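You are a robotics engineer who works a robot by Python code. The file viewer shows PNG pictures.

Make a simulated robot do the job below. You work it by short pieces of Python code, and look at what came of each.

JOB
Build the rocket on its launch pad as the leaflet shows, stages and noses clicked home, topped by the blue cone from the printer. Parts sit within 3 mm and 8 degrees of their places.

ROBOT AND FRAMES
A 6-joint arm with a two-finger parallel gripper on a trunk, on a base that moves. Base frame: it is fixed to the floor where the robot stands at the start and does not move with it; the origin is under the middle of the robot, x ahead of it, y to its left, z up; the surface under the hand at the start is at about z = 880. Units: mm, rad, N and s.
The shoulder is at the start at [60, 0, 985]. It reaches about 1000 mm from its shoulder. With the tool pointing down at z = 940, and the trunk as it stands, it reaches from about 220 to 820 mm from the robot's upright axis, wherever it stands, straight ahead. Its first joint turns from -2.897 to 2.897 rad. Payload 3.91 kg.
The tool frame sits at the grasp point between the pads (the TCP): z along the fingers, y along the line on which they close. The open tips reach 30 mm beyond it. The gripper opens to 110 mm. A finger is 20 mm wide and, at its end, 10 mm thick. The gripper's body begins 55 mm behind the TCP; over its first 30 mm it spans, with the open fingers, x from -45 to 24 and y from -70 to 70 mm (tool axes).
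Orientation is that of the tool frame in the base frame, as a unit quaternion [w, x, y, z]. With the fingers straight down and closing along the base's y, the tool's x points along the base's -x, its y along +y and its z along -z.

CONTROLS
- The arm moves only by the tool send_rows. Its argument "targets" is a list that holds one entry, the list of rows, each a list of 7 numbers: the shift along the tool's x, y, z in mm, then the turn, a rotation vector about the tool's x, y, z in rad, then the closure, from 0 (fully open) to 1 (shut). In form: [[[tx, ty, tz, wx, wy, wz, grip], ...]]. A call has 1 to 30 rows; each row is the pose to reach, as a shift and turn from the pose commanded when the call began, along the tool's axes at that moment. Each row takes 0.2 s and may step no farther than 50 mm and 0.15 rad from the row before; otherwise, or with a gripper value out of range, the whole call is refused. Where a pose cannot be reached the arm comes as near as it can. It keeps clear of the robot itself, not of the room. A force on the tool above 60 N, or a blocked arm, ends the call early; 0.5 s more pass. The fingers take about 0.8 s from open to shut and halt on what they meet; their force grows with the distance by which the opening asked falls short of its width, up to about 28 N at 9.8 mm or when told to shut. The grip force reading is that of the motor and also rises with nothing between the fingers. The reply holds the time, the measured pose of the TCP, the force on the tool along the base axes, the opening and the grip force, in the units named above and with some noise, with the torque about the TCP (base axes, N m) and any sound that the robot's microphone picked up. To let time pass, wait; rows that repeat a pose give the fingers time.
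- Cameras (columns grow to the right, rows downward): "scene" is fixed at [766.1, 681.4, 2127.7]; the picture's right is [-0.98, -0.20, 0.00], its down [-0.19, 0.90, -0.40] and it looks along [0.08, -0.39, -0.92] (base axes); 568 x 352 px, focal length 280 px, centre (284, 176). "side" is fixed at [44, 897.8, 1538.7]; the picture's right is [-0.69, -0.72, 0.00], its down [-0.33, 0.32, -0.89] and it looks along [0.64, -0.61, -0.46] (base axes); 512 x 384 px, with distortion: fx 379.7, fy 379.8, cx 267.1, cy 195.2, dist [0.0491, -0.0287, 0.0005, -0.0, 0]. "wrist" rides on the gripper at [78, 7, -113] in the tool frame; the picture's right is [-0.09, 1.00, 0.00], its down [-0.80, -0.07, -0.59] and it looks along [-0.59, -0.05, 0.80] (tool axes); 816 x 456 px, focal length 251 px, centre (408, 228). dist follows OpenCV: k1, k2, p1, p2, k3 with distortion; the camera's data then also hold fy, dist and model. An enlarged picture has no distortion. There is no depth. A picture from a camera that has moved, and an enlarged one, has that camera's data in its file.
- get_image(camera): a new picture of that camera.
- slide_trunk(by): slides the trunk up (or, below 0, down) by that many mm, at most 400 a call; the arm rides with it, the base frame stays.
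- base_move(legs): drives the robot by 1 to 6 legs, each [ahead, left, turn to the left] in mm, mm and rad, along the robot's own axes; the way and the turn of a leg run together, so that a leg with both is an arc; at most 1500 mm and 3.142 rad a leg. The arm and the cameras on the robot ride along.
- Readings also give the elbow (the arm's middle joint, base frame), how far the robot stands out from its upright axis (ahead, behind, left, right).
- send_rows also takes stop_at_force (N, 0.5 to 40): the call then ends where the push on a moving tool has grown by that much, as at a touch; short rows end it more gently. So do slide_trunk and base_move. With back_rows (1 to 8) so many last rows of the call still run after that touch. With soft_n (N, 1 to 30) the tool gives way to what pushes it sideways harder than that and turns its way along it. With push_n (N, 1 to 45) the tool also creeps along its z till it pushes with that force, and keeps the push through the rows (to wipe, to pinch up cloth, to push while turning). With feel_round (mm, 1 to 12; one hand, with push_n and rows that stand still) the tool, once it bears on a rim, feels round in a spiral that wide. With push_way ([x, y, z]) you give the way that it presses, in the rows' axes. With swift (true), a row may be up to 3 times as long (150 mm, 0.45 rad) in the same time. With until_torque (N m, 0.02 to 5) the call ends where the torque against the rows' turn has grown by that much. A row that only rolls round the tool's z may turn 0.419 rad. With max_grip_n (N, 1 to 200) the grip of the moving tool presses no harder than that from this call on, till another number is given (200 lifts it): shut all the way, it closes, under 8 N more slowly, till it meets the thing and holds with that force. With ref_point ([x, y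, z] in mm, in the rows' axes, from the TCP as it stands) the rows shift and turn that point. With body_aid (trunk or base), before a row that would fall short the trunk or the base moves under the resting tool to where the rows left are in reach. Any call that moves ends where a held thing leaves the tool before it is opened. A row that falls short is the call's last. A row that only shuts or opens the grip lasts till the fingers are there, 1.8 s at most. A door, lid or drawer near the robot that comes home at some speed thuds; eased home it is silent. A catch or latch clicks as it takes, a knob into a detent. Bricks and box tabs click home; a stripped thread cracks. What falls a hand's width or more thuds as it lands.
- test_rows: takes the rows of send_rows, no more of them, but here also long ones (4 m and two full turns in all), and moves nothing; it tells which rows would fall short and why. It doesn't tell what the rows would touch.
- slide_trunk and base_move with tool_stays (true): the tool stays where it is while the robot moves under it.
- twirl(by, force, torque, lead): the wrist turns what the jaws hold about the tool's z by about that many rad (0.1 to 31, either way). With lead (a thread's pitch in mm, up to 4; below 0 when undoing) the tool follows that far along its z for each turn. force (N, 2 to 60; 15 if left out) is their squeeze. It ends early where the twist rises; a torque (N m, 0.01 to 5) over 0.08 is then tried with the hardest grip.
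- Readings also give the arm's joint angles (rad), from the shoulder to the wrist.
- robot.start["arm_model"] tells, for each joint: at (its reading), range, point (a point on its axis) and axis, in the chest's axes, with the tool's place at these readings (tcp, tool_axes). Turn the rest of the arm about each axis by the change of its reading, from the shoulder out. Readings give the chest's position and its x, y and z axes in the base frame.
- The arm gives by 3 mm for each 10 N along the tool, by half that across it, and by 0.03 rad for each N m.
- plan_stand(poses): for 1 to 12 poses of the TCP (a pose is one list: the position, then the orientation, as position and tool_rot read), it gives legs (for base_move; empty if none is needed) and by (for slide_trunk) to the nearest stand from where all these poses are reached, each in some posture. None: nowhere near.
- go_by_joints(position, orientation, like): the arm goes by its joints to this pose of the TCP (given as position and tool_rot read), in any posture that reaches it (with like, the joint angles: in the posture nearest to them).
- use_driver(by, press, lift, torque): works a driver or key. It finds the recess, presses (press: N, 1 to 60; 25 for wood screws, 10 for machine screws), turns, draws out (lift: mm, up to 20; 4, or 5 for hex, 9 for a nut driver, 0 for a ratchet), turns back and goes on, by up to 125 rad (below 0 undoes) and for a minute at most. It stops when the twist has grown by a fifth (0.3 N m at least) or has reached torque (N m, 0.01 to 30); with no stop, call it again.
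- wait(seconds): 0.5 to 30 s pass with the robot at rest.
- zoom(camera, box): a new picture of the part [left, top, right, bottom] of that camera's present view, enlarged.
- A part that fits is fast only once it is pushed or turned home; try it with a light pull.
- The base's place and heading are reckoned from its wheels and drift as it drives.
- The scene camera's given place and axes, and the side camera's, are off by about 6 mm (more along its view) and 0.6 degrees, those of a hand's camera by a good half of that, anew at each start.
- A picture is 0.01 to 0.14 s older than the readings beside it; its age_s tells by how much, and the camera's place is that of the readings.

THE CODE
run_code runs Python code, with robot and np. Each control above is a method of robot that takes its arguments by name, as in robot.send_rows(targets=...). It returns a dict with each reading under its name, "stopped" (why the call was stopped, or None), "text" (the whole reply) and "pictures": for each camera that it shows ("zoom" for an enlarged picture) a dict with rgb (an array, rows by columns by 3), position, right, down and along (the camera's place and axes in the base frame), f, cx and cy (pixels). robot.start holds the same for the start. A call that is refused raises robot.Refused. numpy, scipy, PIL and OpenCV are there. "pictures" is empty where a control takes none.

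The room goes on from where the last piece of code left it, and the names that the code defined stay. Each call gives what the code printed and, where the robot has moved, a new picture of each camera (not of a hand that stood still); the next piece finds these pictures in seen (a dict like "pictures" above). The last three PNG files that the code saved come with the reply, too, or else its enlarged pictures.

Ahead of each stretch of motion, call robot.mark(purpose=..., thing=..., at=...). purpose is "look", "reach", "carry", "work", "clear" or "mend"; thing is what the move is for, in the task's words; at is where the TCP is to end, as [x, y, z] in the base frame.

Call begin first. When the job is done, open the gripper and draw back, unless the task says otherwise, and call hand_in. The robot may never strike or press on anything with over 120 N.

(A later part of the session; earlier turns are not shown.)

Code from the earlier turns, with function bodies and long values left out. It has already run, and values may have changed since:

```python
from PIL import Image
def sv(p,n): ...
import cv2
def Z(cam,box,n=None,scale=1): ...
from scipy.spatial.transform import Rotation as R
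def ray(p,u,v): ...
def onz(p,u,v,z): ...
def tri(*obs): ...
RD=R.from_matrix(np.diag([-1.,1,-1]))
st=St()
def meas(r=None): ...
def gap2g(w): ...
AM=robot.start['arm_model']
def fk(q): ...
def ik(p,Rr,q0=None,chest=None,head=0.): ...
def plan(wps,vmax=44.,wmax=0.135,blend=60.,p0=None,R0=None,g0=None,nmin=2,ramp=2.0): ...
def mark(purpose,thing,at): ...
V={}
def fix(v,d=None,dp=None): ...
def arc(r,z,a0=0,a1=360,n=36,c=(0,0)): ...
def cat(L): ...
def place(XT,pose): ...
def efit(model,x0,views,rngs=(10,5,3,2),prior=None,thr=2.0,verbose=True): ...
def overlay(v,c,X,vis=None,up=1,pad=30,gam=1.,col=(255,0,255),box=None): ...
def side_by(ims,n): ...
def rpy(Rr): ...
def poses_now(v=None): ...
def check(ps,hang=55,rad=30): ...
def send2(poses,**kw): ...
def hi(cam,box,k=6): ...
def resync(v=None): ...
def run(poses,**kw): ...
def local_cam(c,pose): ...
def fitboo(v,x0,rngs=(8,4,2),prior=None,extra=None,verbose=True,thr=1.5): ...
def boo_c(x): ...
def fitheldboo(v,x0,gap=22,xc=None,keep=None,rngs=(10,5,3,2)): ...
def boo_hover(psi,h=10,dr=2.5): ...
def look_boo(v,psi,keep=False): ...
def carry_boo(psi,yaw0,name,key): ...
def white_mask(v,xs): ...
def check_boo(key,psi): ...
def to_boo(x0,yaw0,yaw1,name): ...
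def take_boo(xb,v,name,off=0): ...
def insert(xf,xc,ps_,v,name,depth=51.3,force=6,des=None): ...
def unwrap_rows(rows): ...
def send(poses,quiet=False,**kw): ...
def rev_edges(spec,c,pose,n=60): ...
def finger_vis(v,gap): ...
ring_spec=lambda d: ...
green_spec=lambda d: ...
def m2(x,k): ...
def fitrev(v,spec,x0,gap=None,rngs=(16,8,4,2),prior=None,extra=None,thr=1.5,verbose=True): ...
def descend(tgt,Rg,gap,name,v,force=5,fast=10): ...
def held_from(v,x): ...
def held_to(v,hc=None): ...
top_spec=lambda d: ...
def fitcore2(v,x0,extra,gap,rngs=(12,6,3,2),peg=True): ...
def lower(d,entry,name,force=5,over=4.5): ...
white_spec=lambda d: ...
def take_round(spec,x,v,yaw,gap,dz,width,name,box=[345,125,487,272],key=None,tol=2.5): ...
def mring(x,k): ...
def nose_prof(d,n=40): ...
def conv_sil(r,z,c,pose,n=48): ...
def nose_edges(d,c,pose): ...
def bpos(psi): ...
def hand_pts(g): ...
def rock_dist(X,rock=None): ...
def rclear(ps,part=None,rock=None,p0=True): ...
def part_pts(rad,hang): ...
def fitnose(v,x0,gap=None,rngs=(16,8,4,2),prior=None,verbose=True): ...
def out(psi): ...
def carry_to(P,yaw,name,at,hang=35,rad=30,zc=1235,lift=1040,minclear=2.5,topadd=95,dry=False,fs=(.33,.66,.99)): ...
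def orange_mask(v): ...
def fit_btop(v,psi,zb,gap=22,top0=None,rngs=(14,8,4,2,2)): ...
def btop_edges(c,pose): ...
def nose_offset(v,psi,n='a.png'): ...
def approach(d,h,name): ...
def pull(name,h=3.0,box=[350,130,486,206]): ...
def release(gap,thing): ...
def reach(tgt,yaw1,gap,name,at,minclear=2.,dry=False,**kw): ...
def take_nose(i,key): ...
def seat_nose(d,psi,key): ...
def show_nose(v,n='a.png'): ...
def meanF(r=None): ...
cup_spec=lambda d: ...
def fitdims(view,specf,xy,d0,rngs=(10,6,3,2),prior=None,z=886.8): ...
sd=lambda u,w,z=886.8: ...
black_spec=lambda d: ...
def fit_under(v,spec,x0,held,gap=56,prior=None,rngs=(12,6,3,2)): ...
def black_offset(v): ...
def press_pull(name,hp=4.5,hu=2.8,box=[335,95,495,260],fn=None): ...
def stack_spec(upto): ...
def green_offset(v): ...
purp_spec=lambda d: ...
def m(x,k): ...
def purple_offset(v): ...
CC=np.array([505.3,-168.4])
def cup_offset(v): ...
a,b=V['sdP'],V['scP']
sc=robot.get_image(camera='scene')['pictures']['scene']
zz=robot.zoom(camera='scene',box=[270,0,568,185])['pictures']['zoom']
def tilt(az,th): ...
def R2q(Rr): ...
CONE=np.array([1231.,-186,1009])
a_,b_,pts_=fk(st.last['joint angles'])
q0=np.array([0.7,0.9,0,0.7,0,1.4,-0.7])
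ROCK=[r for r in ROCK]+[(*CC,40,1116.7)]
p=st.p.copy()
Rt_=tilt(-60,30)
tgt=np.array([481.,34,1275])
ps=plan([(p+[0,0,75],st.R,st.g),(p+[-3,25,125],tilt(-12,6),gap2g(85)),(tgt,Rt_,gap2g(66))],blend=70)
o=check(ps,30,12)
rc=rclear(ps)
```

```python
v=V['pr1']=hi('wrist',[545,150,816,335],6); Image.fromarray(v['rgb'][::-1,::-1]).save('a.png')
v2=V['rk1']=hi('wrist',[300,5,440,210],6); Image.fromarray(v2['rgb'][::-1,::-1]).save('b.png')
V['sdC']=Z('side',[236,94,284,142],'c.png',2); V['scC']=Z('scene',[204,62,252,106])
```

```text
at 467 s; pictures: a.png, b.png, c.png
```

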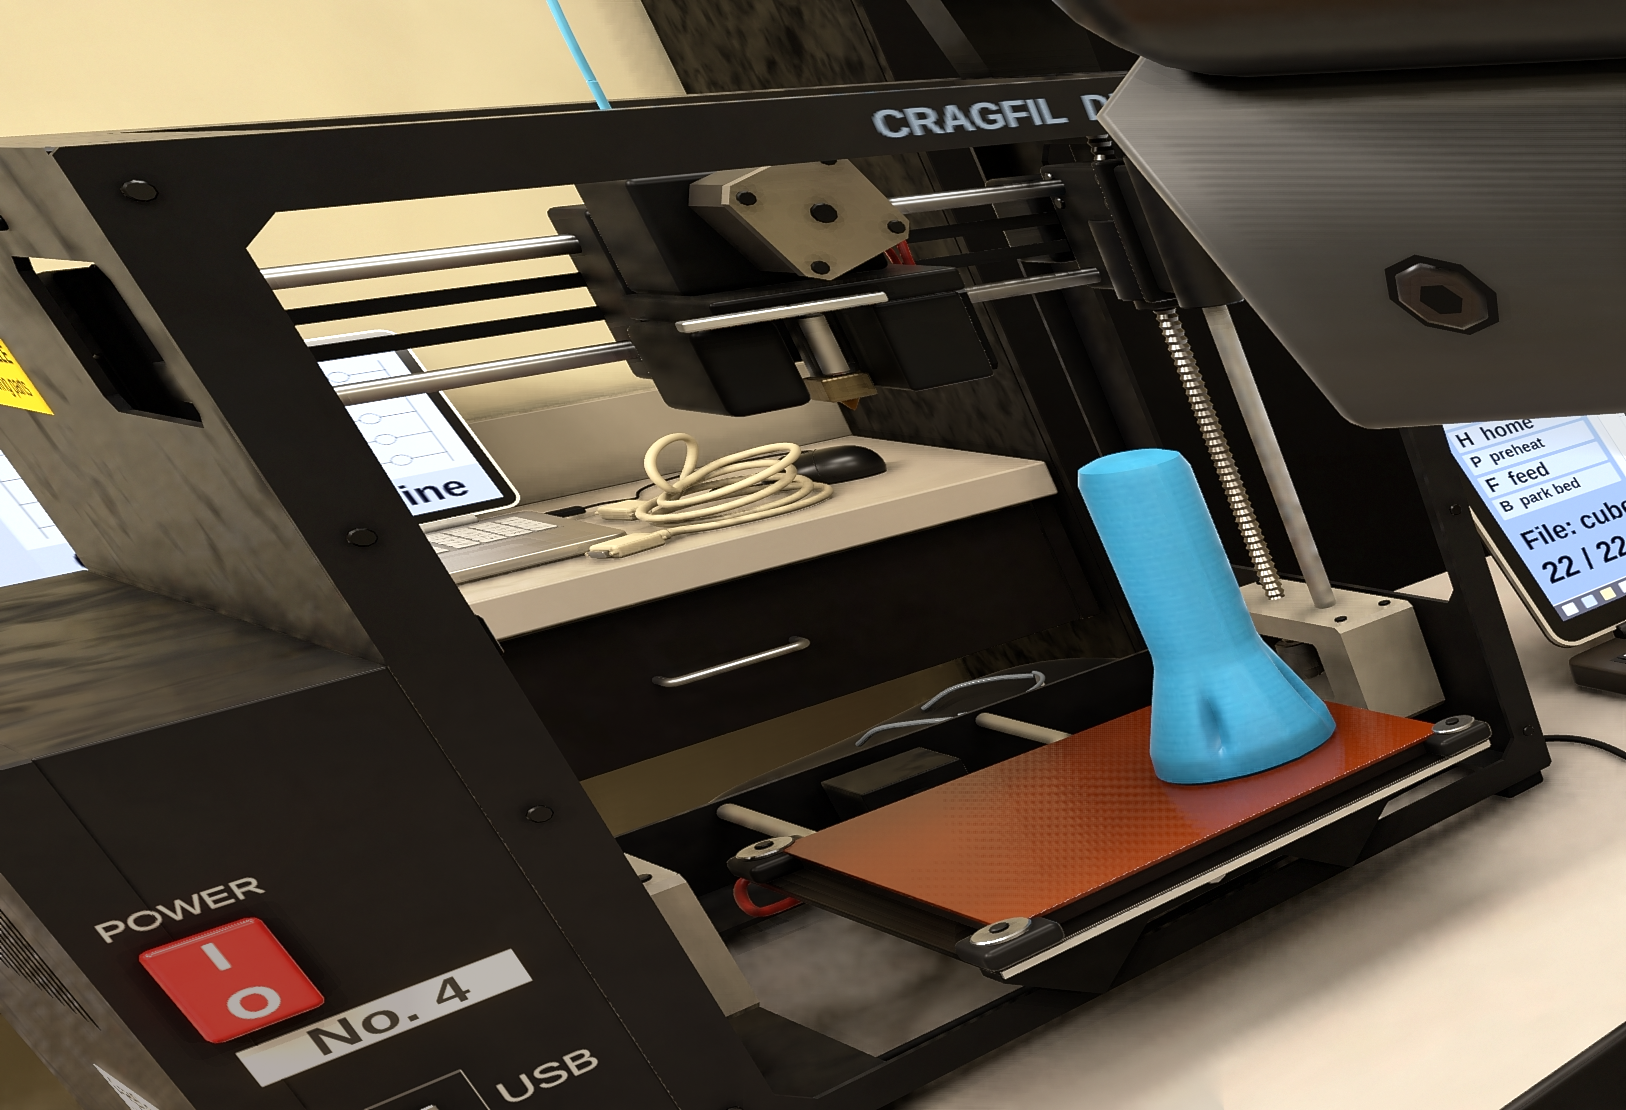

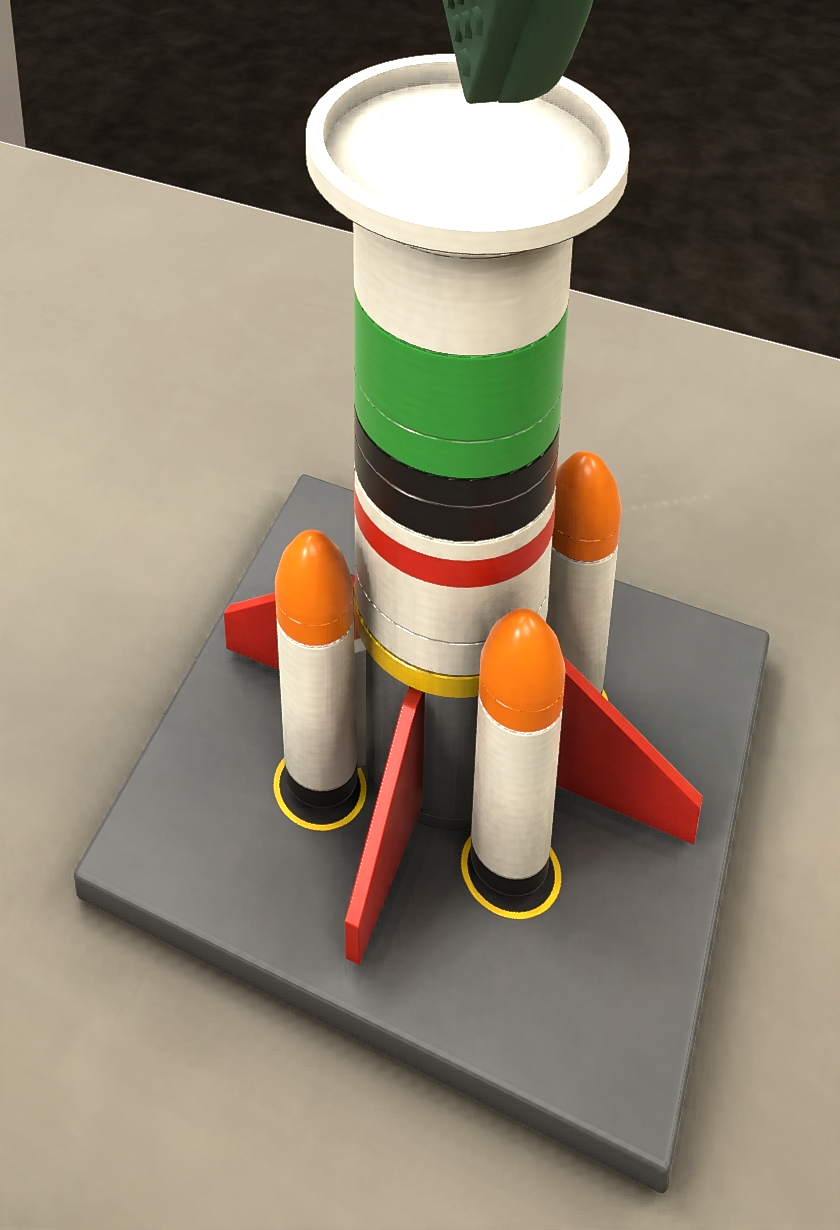

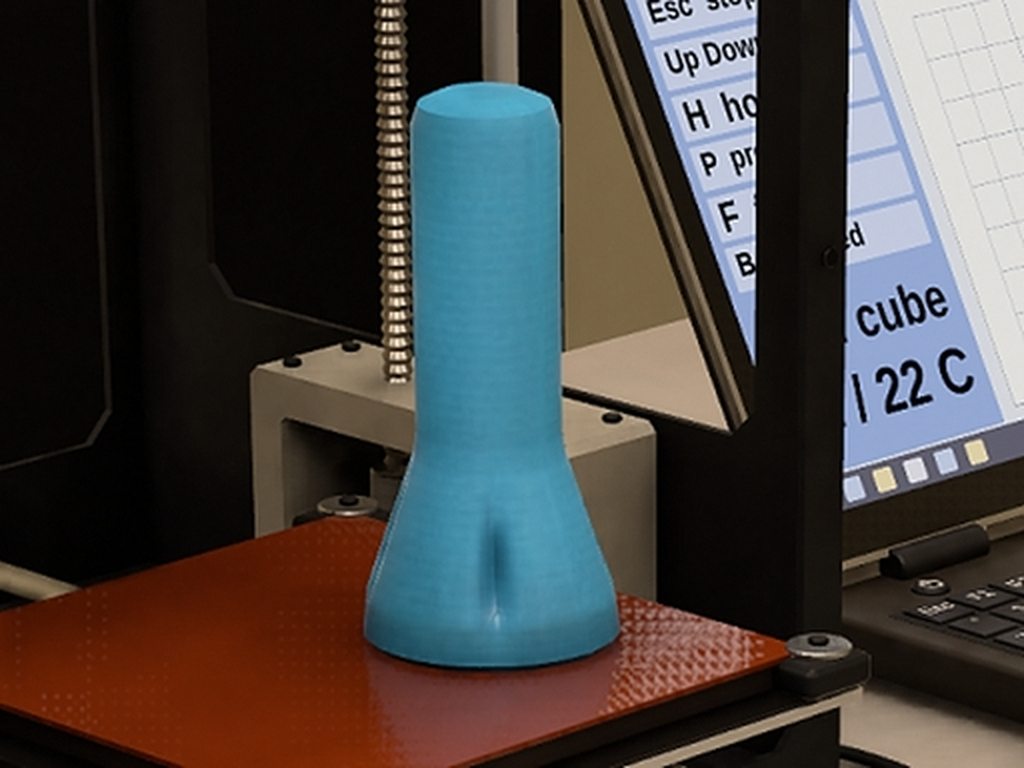

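```python
v=V['pr1']; c=fix(v); H_,W_=v['rgb'].shape[:2]; fl=lambda u,w:(W_-u,H_-w)
a=V['sdP']; sp=lambda u,w:(a,u/2.5,w/2.5)
for k,(p,q) in {'top +y':((50,152),(297,221)),'bar low +y':((275,212),(345,262)),'extr hub':((823,213),(485,256)),'plate +y':((680,328),(400,338)),'plate -y':((885,298),(495,324)),'washer +y':((995,929),(541,836)),'washer -y':((1452,722),(793,751)),'cone top':((1133,458),(627,476)),'nozzle':((852,408),(437,402))}.items():
    print(k,*[np.round(t) for t in tri((c,*fl(*p)),sp(*q))])
def cone_edges(d,c,pose,full=True):
    r0,z1,r1,z2,z3,r4,z4=d; cl=local_cam(c,pose); dd=np.hypot(*cl[:2]); ph=np.arctan2(cl[1],cl[0]); L=[];M=[]
    for (ra,za),(rb,zb),n in [((r0,1.5),(r0,z1-1.5),4),((r0-(r0-r1)*.15,z1+(z2-z1)*.15),(r0-(r0-r1)*.85,z1+(z2-z1)*.85),10),((r1,z2+6),(r1,z3-3),16)]:
        s=(rb-ra)/(zb-za); z=np.linspace(za,zb,n); r=ra+s*(z-za); cs=(r+s*(cl[2]-z))/dd; al=np.arccos(np.clip(cs,-1,1))
        for sg in(-1,1):
            th=ph+sg*al; X=np.c_[r*np.cos(th),r*np.sin(th),z]; T=np.c_[s*np.cos(th),s*np.sin(th),np.ones(n)]; L.append((X,T/np.linalg.norm(T,axis=1,keepdims=True))); M.append(abs(cs)<.95)
    X,T=arc(r0,0,n=96); dot=((cl[:2]-X[:,:2])*X[:,:2]).sum(1)/r0/np.linalg.norm(cl[:2]-X[:,:2],axis=1); L.append((X,T)); M.append(dot>.08)
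    X,T=arc(r4,z4,n=36); dot=((cl[:2]-X[:,:2])*X[:,:2]).sum(1)/r4/np.linalg.norm(cl[:2]-X[:,:2],axis=1); L.append((X,T)); M.append(dot<-.2)
    X,T=place(cat(L),pose); return X,T,np.concatenate(M)
vs3=[V['pr1'],V['sdC'],V['scC']]; cs3=[c,V['sdC'],V['scC']]
s0=[onz(c,*fl(1245,738),1009),onz(V['sdC'],493/2,630/2,1009),onz(b,697/2.5,505/2.5,1009)]; print(np.round(s0))
def m(x,k):
    X,T,vis=cone_edges(x[6:],cs3[k],[x[2*k],x[2*k+1],1009,0]); return cs3[k],X,T,vis
xc3=efit(m,np.r_[np.array(s0)[:,:2].ravel(),34,10,19,54,140,17,146],vs3,rngs=(16,10,6,3,2),prior=lambda x:np.array([(x[10]-140)*1,(x[11]-17.5)*1]))
side_by([overlay(vs3[k],cs3[k],m(xc3,k)[1][m(xc3,k)[3]],up=2) for k in range(3)],'a.png')
```

```text
top +y [1197.   42. 1315.] [1. 1.]
bar low +y [1204.   11. 1293.] [2. 2.]
extr hub [1270. -129. 1272.] [2. 2.]
plate +y [1277.  -77. 1237.] [1. 1.]
plate -y [1273. -137. 1237.] [2. 2.]
washer +y [1137.  -41. 1021.] [3. 3.]
washer -y [1139. -222. 1022.] [3. 3.]
cone top [1213. -172. 1163.] [1. 1.]
nozzle [1305. -122. 1193.] [0. 0.]
[[1265. -191. 1009.]
 [1232. -190. 1009.]
 [1235. -191. 1009.]]
x [1250.14, -184.91, 1235.21, -191.69, 1232.81, -185.22, 35.21, 7.03, 19.85, 51.81, 140.0, 14.09, 148.84] 
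 sd [0.3, 0.15, 0.27, 0.25, 0.12, 0.19, 0.13, 0.88, 0.07, 0.74, 1.0, 0.41, 0.2] n [90, 104, 113] rms 0.46
at 467 s; pictures: a.png
```

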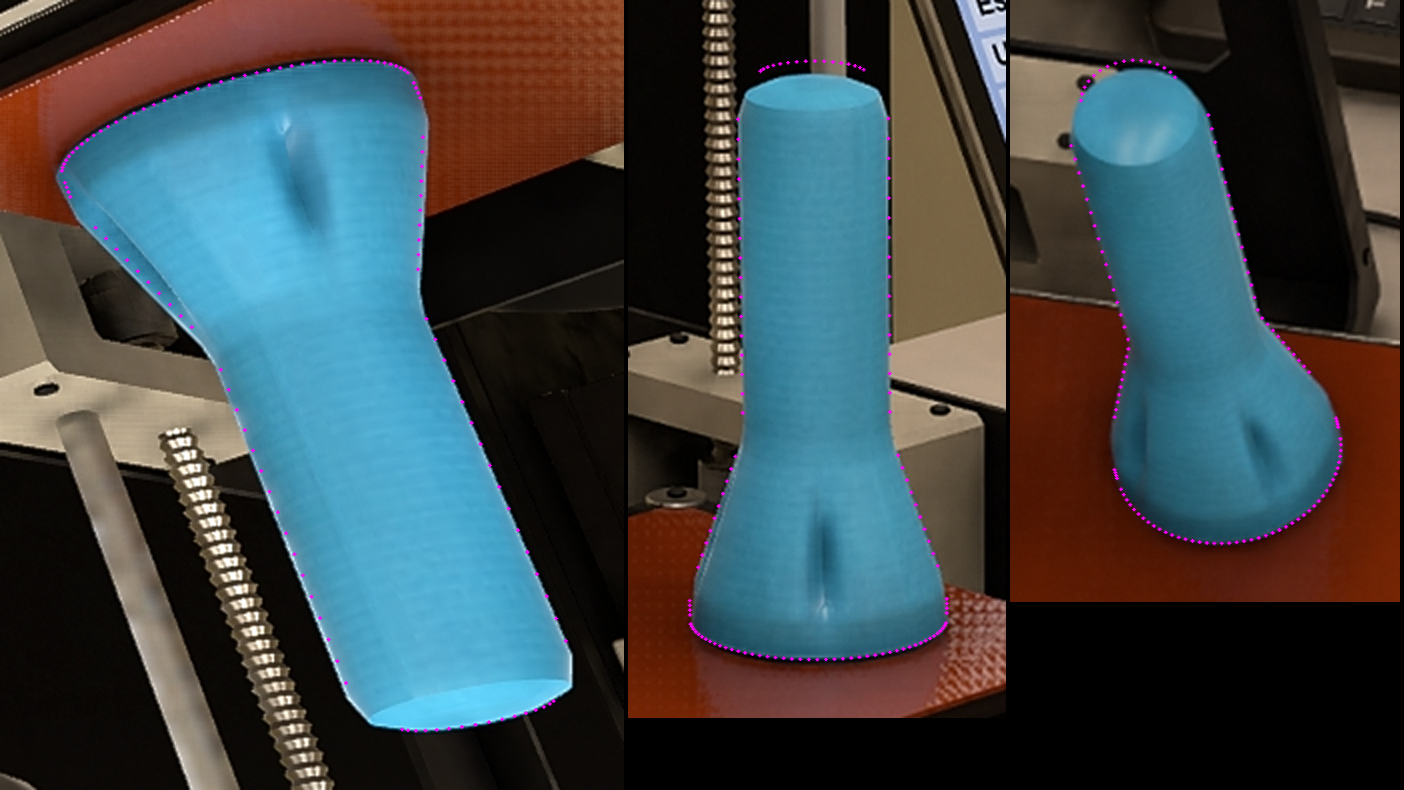

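```python
mark('reach','blue cone from the printer',[1010,-330,1275])
r=robot.base_move(legs=[[-166,-769,0],[0,-628.3,1.5708],[0,-400,0]]); st.last=r; st.log.append(r); print(r['text'])
```

```text
t: 477.4
position: [974.2, -264.1, 1273.5]
tool_rot: [0.246, -0.271, 0.928, 0.074]
force: [0.3, -0.2, 0.2]
torque: [0.0, 0.0, -0.04]
finger_gap: 65.3
grasp_force: 0.0
joint angles: [0.504, 0.29, 0.0, 1.449, -0.318, 0.97, 0.67]
elbow: [675.6, -604.8, 1541.9]
trunk travel left (down, up): [-529.0, 11.0]
robot x, y, heading: [648.1, -734.0, 1.62]
stands out: [502.0, 280.0, 280.0, 390.0]
chest position: [648.8, -733.2, 1112.5]
chest axes: [[-0.0501, 0.9987, -0.0005], [-0.9987, -0.0501, 0.0009], [0.0009, 0.0006, 1.0]]
cut short: leg 2
at 477 s; pictures: scene, wrist, side
```

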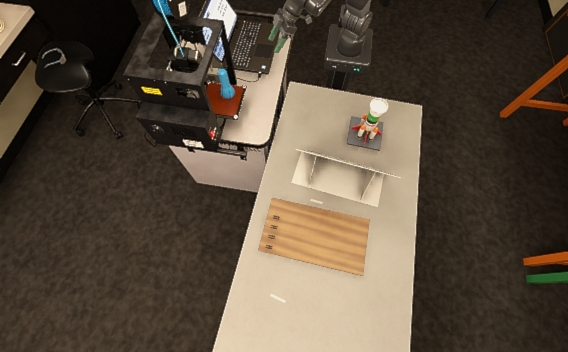

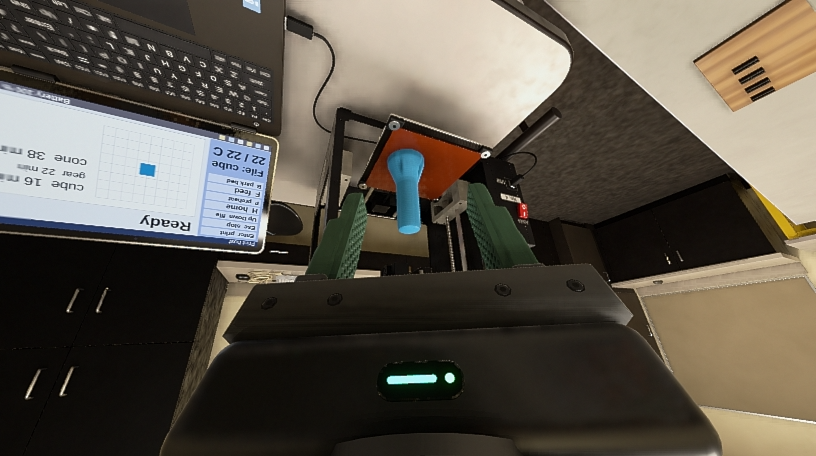

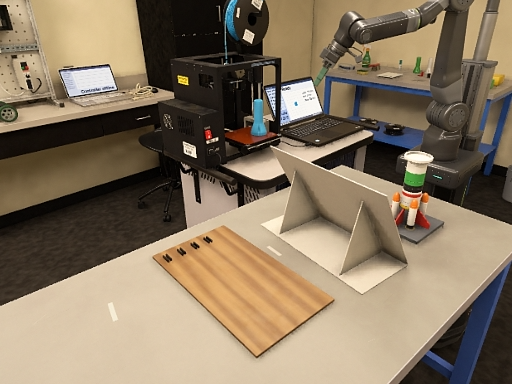

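```python
print({k:v_ for k,v_ in r.items() if k not in('pictures','text')})
s2=Z('side',[236,94,284,142]); s3=Z('side',[370,140,460,250]); s4=Z('scene',[300,0,400,100],'b.png',2)
print('cone picture change',np.abs(np.asarray(s2['rgb']).astype(float)-np.asarray(V['sdC']['rgb'])).mean())
sc2=robot.get_image(camera='scene')['pictures']['scene']
def shift(A,B,box):
    f=lambda im:cv2.cvtColor(np.asarray(im['rgb']),cv2.COLOR_RGB2GRAY)[box[1]:box[3],box[0]:box[2]].astype(np.float32)
    return np.round(cv2.phaseCorrelate(f(A),f(B))[0],2)
print('tray',shift(sc,sc2,[255,190,375,280]),'leaflet',shift(sc,sc2,[285,150,400,205]),'printer',shift(sc,sc2,[120,20,250,150]))
v=V['pr2']=hi('wrist',[320,95,540,262],6); Image.fromarray(v['rgb'][::-1,::-1]).save('a.png')
sv(s3,'c.png')
```

```text
{'stopped': None, 't': 477.4, 'position': [974.2, -264.1, 1273.5], 'tool_rot': [0.246, -0.271, 0.928, 0.074], 'force': [0.3, -0.2, 0.2], 'torque': [0.0, 0.0, -0.04], 'finger_gap': 65.3, 'grasp_force': 0.0, 'joint angles': [0.504, 0.29, 0.0, 1.449, -0.318, 0.97, 0.67], 'elbow': [675.6, -604.8, 1541.9], 'trunk travel left (down, up)': [-529.0, 11.0], 'robot x, y, heading': [648.1, -734.0, 1.62], 'stands out': [502.0, 280.0, 280.0, 390.0], 'chest position': [648.8, -733.2, 1112.5], 'chest axes': [[-0.0501, 0.9987, -0.0005], [-0.9987, -0.0501, 0.0009], [0.0009, 0.0006, 1.0]], 'cut short': 'leg 2'}
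cone picture change 1.7365603976779513
tray [ 0.1 -0. ] leaflet [0. 0.] printer [0.5 0.5]
at 477 s; pictures: b.png, a.png, c.png
```

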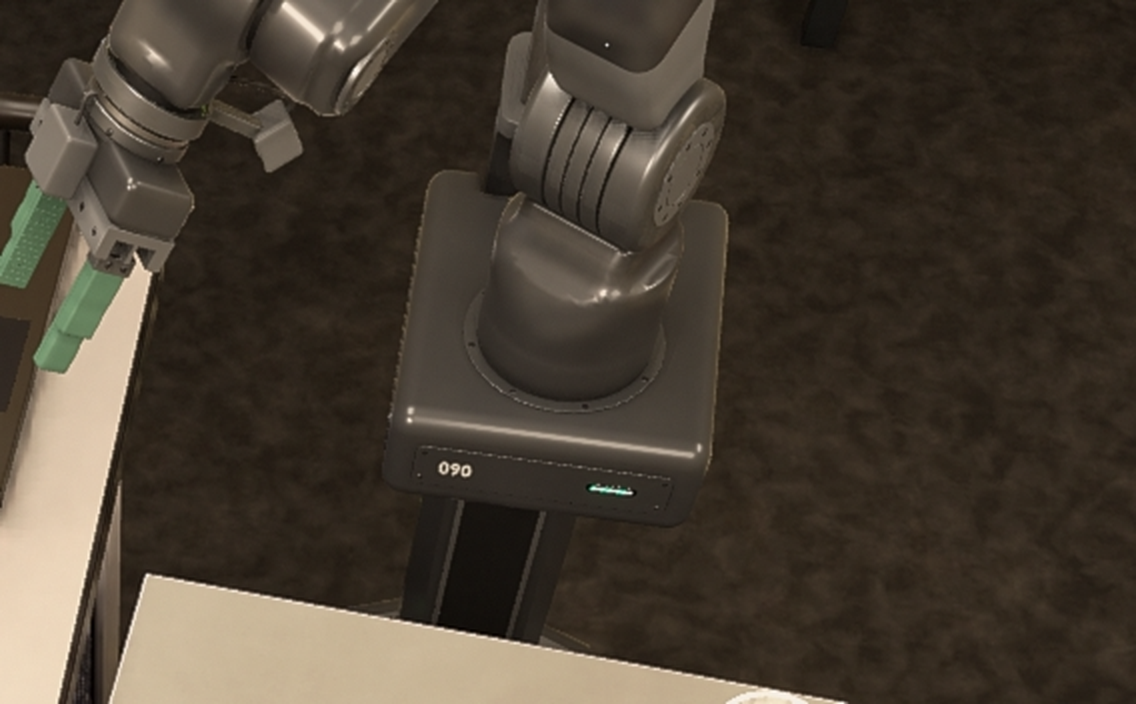

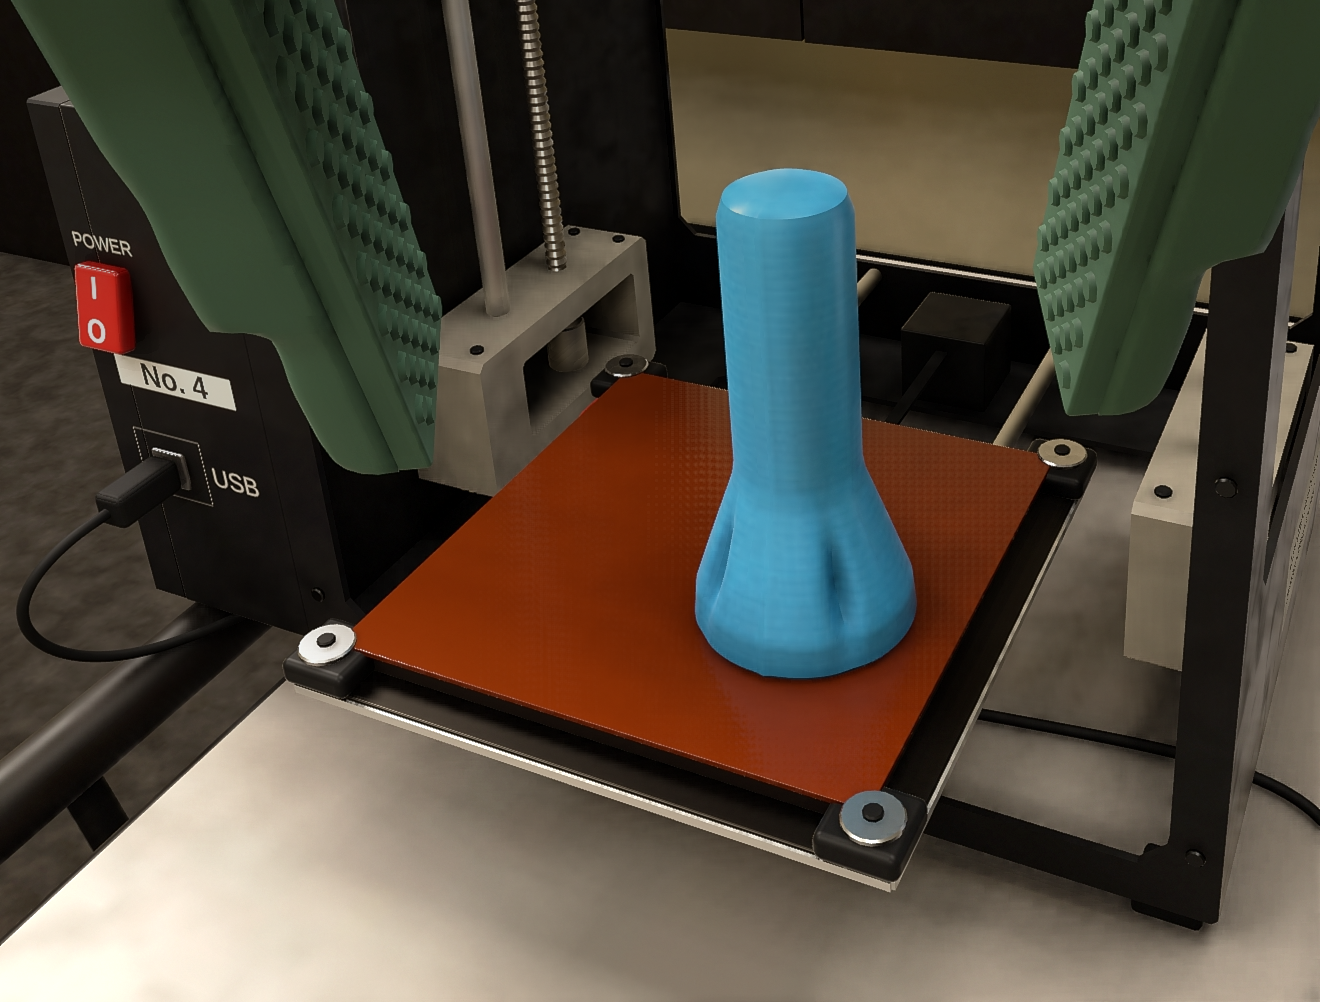

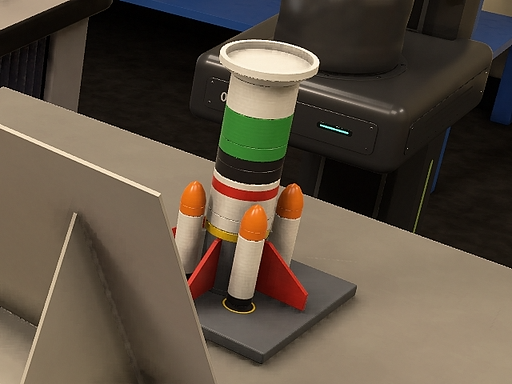

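```python
st.p,_=meas(); hd=np.arctan2(r['chest axes'][0][1],r['chest axes'][0][0]); print(np.degrees(hd))
st.R=R.from_euler('z',hd-0.0024*0)*tilt(-60,30); print(rpy(st.R),rpy(meas()[1])); poses_now(V['pr2'])
vs4=[V['pr1'],V['sdC'],V['scC'],V['pr2']]; cs4=[fix(V['pr1']),V['sdC'],V['scC'],fix(V['pr2'])]
H_,W_=V['pr2']['rgb'].shape[:2]; s4=onz(cs4[3],W_-806,H_-605,1009); print(s4)
def m(x,k):
    X,T,vis=cone_edges(x[9:],cs4[k],[x[2*k],x[2*k+1],x[8],0]); return cs4[k],X,T,vis
x0=np.r_[xc3[:6],s4[:2],1009,35,8,19.6,52,140,17,145]
xc4=efit(m,x0,vs4,rngs=(24,16,10,6,3,2),prior=lambda x:np.array([(x[13]-140)*1,(x[14]-17.)*3]))
side_by([overlay(vs4[k],cs4[k],m(xc4,k)[1][m(xc4,k)[3]],up=2)[::(1 if k in(1,2) else -1),::(1 if k in(1,2) else -1)] for k in range(4)],'a.png')
```

```text
92.87184765152321
[0.0, -30.0, 32.87] [0.26, -29.76, 32.49]
cmd [974.2, -264.1, 1273.5] [0.0, -30.0, 32.87] | cam [973.3, -263.97, 1273.46] [0.1, -29.91, 32.64] | tcp [ 974.2 -264.1 1273.5] [0.26, -29.76, 32.49] | fk [ 973.2 -263.5 1271.4] [0.1, -29.84, 32.62]
[1211.  -133.3 1009. ]
x [1214.25, -170.91, 1203.53, -162.79, 1226.85, -174.13, 1196.82, -141.42, 1023.17, 34.55, 8.04, 19.45, 50.87, 140.0, 17.16, 140.5] 
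 sd [1.44, 0.58, 1.24, 1.13, 0.24, 0.43, 0.6, 0.34, 0.55, 0.09, 0.48, 0.05, 0.41, 1.0, 0.18, 0.29] n [115, 111, 118, 113] rms 0.38
at 477 s; pictures: a.png
```

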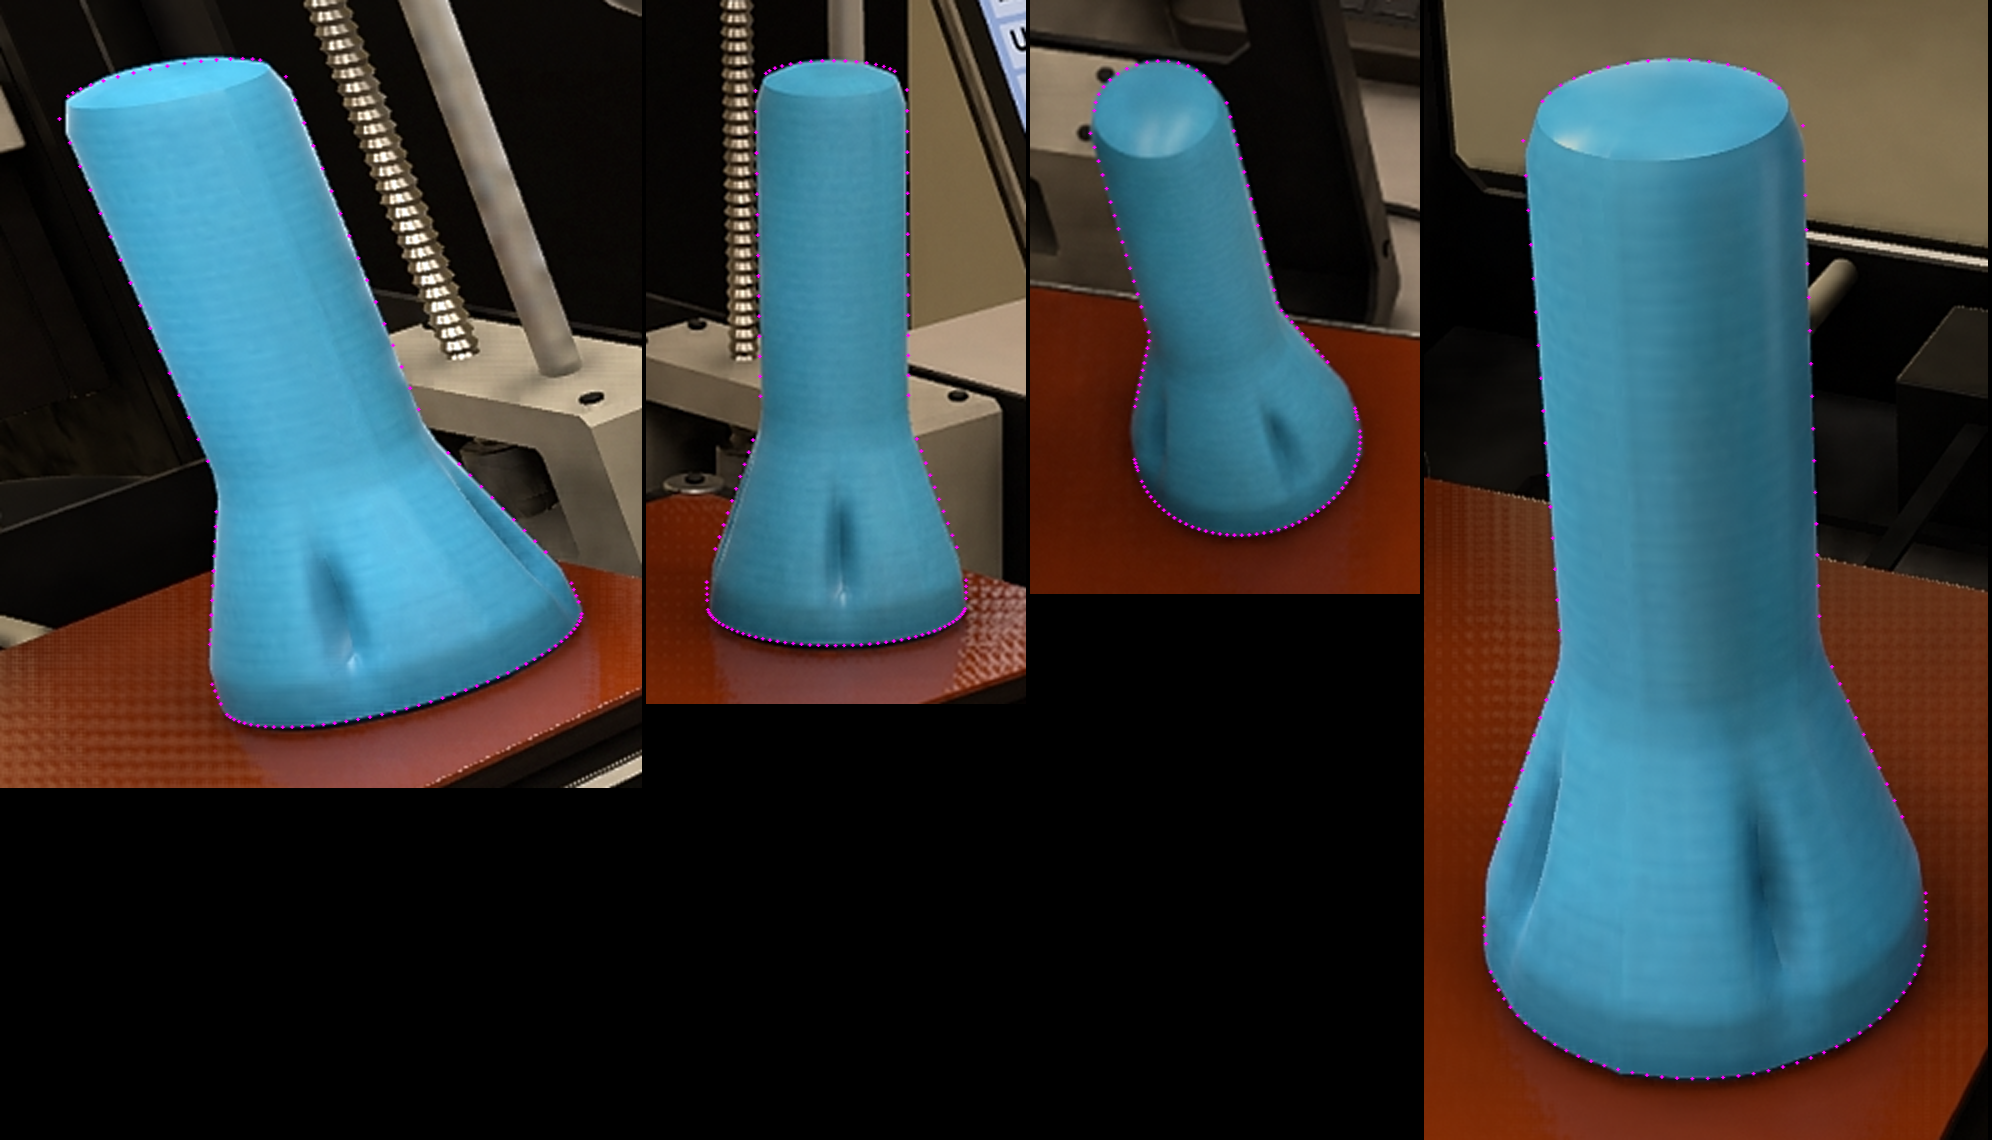

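```python
c=cs4[3]; ws=[onz(c,W_-u,H_-w,1021) for u,w in [(327,638),(873,811),(1062,450),(626,364)]]; print(np.round(ws,1)); 
e=ws[0]-ws[1]; e2=ws[2]-ws[1]; print('normal',np.degrees(np.arctan2(e[1],e[0]))-90,np.degrees(np.arctan2(e2[1],e2[0])))
def check2(ps):
    q=np.array(st.last['joint angles']); ch=np.array(st.last['chest position']); A=st.last['chest axes']; h=np.arctan2(A[0][1],A[0][0]); out=[]
    for p,Rr,g in ps:
        q2,e=ik(p,Rr,q,ch,h); out.append([e,abs(q2-q).max(),*q2]); q=q2
    o=np.array(out); print('rows',len(ps),'ikerr %.1f maxdq %.2f'%(o[:,0].max(),o[:,1].max()),'qmin',np.round(o[:,2:].min(0),2).tolist(),'qmax',np.round(o[:,2:].max(0),2).tolist()); return o
AZ=18.; uvec=lambda az:np.array([np.cos(np.radians(az)),np.sin(np.radians(az)),0])
C0=np.array([1201.,-139,1019]); hov=C0+[0,0,103+45]-95*uvec(AZ); Rg=tilt(AZ,30)
dirv=np.array([-.8*uvec(AZ)[0],-.8*uvec(AZ)[1],.6])
ps=plan([(hov+25*dirv,Rg,gap2g(66))],vmax=40)[:-1]+[(hov+h*dirv,Rg,gap2g(66)) for h in (22,12,5,1.5,0)]
print(np.round([p[0] for p in ps])); o=check2(ps)
assert o[:,0].max()<1
mark('reach','blue cone from the printer',C0+[0,0,103]); r=run(ps); poses_now()
v=V['pr3']=hi('wrist',[335,40,495,275],6); Image.fromarray(v['rgb'][::-1,::-1]).save('a.png')
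```

```text
[[1120.7  -11.5 1021. ]
 [1131.  -195.8 1021. ]
 [1314.4 -185.1 1021. ]
 [1302.9   -1.8 1021. ]]
normal 3.181532256483365 3.3353754465775483
[[ 980. -260. 1269.]
 [ 998. -246. 1255.]
 [1021. -228. 1237.]
 [1045. -210. 1219.]
 [1068. -192. 1200.]
 [1086. -179. 1187.]
 [1094. -174. 1180.]
 [1102. -171. 1174.]
 [1107. -170. 1170.]
 [1110. -169. 1168.]
 [1111. -168. 1167.]]
rows 11 ikerr 0.0 maxdq 0.08 qmin [0.51, 0.31, 0.0, 1.09, -0.42, 0.93, 0.67] qmax [0.61, 0.75, 0.0, 1.44, -0.32, 0.96, 0.9]
t 480.7 p [1110.4 -168.  1167.7] rpy [0.06, -29.91, 17.6] F [-0.4, 0.7, 1.0] T [0.05, 0.01, -0.01] gap 65.3 gf 0.0 | stop: None ["joints allow a turn about the tool's z of: [2.094, -3.84]"]
cmd [1110.65, -168.36, 1167.0] [-0.0, -30.0, 18.0] | cam [1110.14, -168.51, 1166.32] [0.12, -29.98, 17.77] | tcp [1110.4 -168.  1167.7] [0.06, -29.91, 17.6] | fk [1110.3 -168.6 1167.8] [0.15, -29.93, 17.77]
at 481 s; pictures: scene, wrist, side, a.png
```

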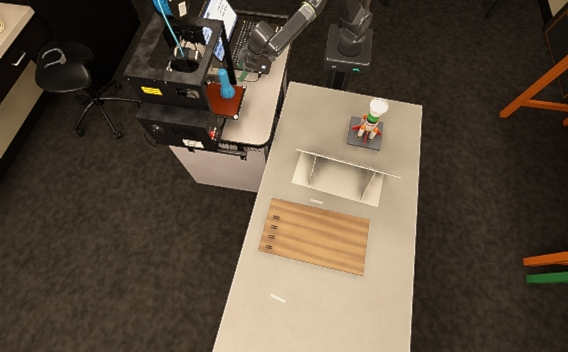

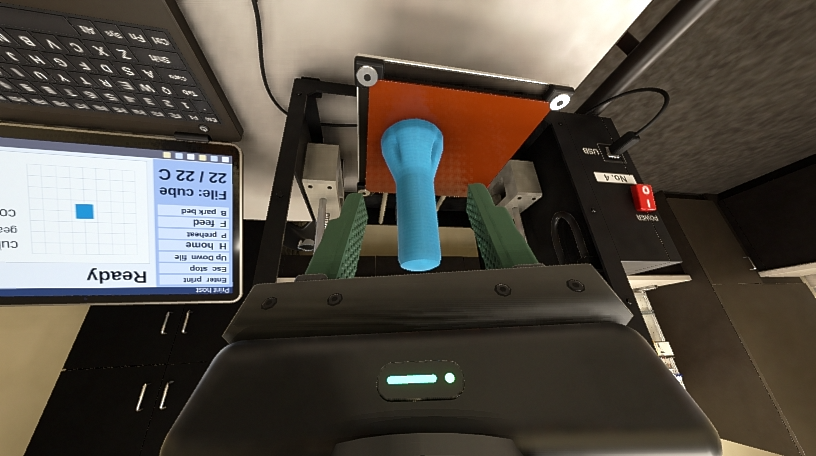

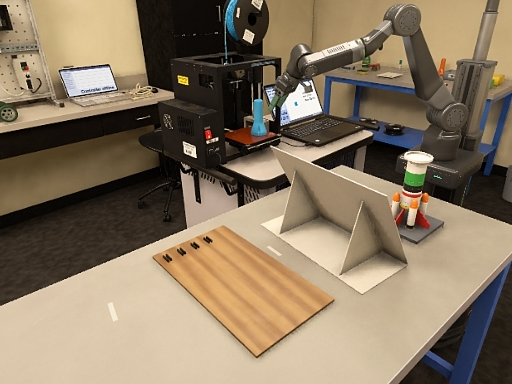

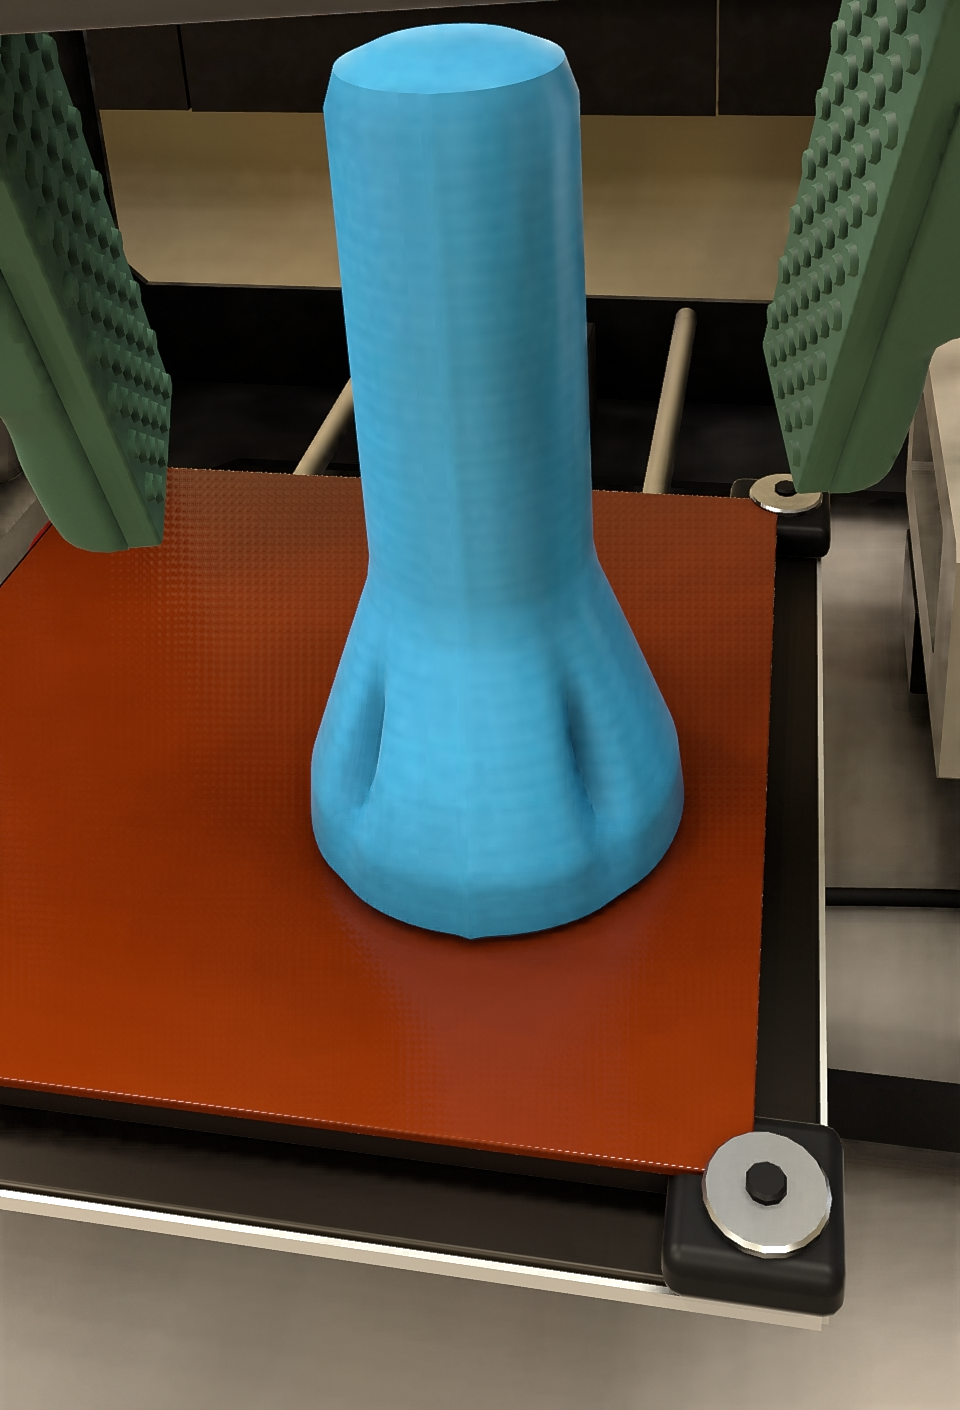

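```python
v=V['pr3']; c3=fix(v); H3,W3=v['rgb'].shape[:2]; f3=lambda u,w:(c3,W3-u,H3-w); f2=lambda u,w:(cs4[3],W_-u,H_-w)
print('washer',tri(f3(767,1181),f2(873,811)),tri(f3(784,487),f2(1062,450)))
vs5=[V['pr2'],V['pr3']]; cs5=[cs4[3],c3]
def cone_edges2(d,c,pose):
    X,T,vis=cone_edges(d,c,pose); vis=vis.copy(); vis[-36:]=False
    cl=local_cam(c,pose); A,B=arc(d[5],d[6],n=36); dot=((cl[:2]-A[:,:2])*A[:,:2]).sum(1)/d[5]/np.linalg.norm(cl[:2]-A[:,:2],axis=1); A,B=place((A,B),pose)
    return np.vstack([X,A]),np.vstack([T,B]),np.r_[vis,dot>-.1]
def m(x,k):
    X,T,vis=cone_edges2(np.r_[x[3:7],132,x[7:9]],cs5[k],[x[0]+k*x[9],x[1]+k*x[10],x[2]+k*x[11],0]); return cs5[k],X,T,vis
xc5=efit(m,np.r_[1199,-140,1021,34.6,8,19.5,51,17.2,140,0,0,0],vs5,rngs=(30,16,10,6,3,2),prior=lambda x:x[9:12]/.8,thr=1.)
side_by([overlay(vs5[k],cs5[k],m(xc5,k)[1][m(xc5,k)[3]],up=2-k)[::-1,::-1] for k in range(2)],'a.png')
def on_cone(c,u,w,pose,d):
    o,dr=ray(c,u,w); t=np.linspace(100,600,5001); P=o+t[:,None]*dr/np.linalg.norm(dr)-pose[:3]; rr=np.interp(P[:,2],[0,d[1],d[3],140],[d[0],d[0],d[2],d[2]]); i=np.argmax((np.hypot(P[:,0],P[:,1])<rr)&(P[:,2]>0)); return round(np.degrees(np.arctan2(P[i,1],P[i,0]))%360,1),round(P[i,2],1)
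for a_ in [f3(597,815),f3(565,690),f3(360,812),f3(383,680),f2(843,620),f2(830,545)]: print(on_cone(*a_,xc5[:3],xc5[3:7]))
```

```text
washer (array([1129.5, -196.6, 1022.8]), [0.0, 0.0]) (array([1314.1, -185.3, 1021.1]), [0.1, 0.1])
x [1200.49, -139.33, 1019.83, 34.98, 8.32, 19.63, 51.43, 17.7, 141.84, 0.34, -0.91, -0.69] 
 sd [1.34, 0.76, 1.24, 0.16, 0.41, 0.09, 0.38, 0.12, 0.6, 0.48, 0.5, 0.42] n [117, 108] rms 0.38
(np.float64(229.4), np.float64(16.4))
(np.float64(229.6), np.float64(37.8))
(np.float64(151.2), np.float64(16.9))
(np.float64(151.0), np.float64(39.6))
(np.float64(229.2), np.float64(16.7))
(np.float64(228.9), np.float64(38.4))
at 481 s; pictures: a.png
```

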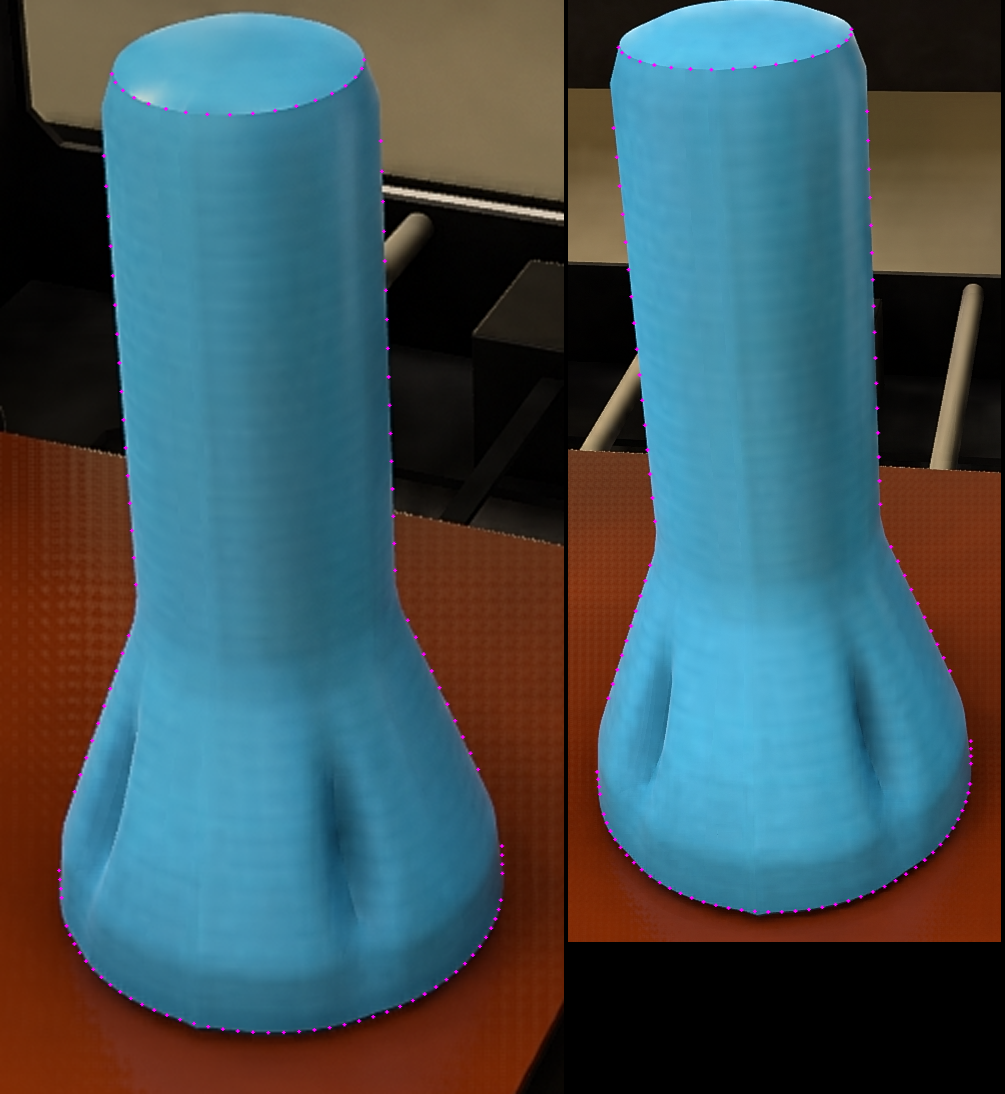

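```python
CD=np.r_[xc5[3:7],132,xc5[7:9]]; C1=xc5[:3]+xc5[9:12]; resync(V['pr3']); tgt=C1+[0,0,104]
ps=plan([(tgt-25*uvec(AZ)+[0,0,5],Rg,gap2g(66)),(tgt,Rg,gap2g(66))],vmax=9,ramp=1.5,blend=25); o=check2(ps); assert o[:,0].max()<1
mark('reach','blue cone from the printer',tgt); r=send2(ps,stop_at_force=4); poses_now()
v=V['pr4']=hi('wrist',[325,0,505,275],6); Image.fromarray(v['rgb'][::-1,::-1]).save('a.png')
Z('side',[215,50,315,150],'b.png',2)
```

```text
rows 14 ikerr 0.0 maxdq 0.03 qmin [0.61, 0.75, 0.0, 0.79, -0.41, 0.92, 0.75] qmax [0.7, 0.97, 0.0, 1.09, -0.36, 0.96, 0.89]
t 485.5 p [1201.1 -140.5 1122.4] rpy [0.12, -29.92, 17.82] F [1.1, 0.1, -0.3] T [0.01, -0.02, -0.04] gap 65.3 gf 0.1 | stop: None ["joints allow a turn about the tool's z of: [2.269, -3.665]"]
cmd [1200.82, -140.23, 1123.14] [-0.0, -30.0, 18.0] | cam [1200.75, -140.35, 1121.86] [0.01, -29.86, 17.82] | tcp [1201.1 -140.5 1122.4] [0.12, -29.92, 17.82] | fk [1200.7 -139.8 1123.5] [0.14, -29.91, 17.77]
at 486 s; pictures: scene, wrist, side, a.png, b.png
```

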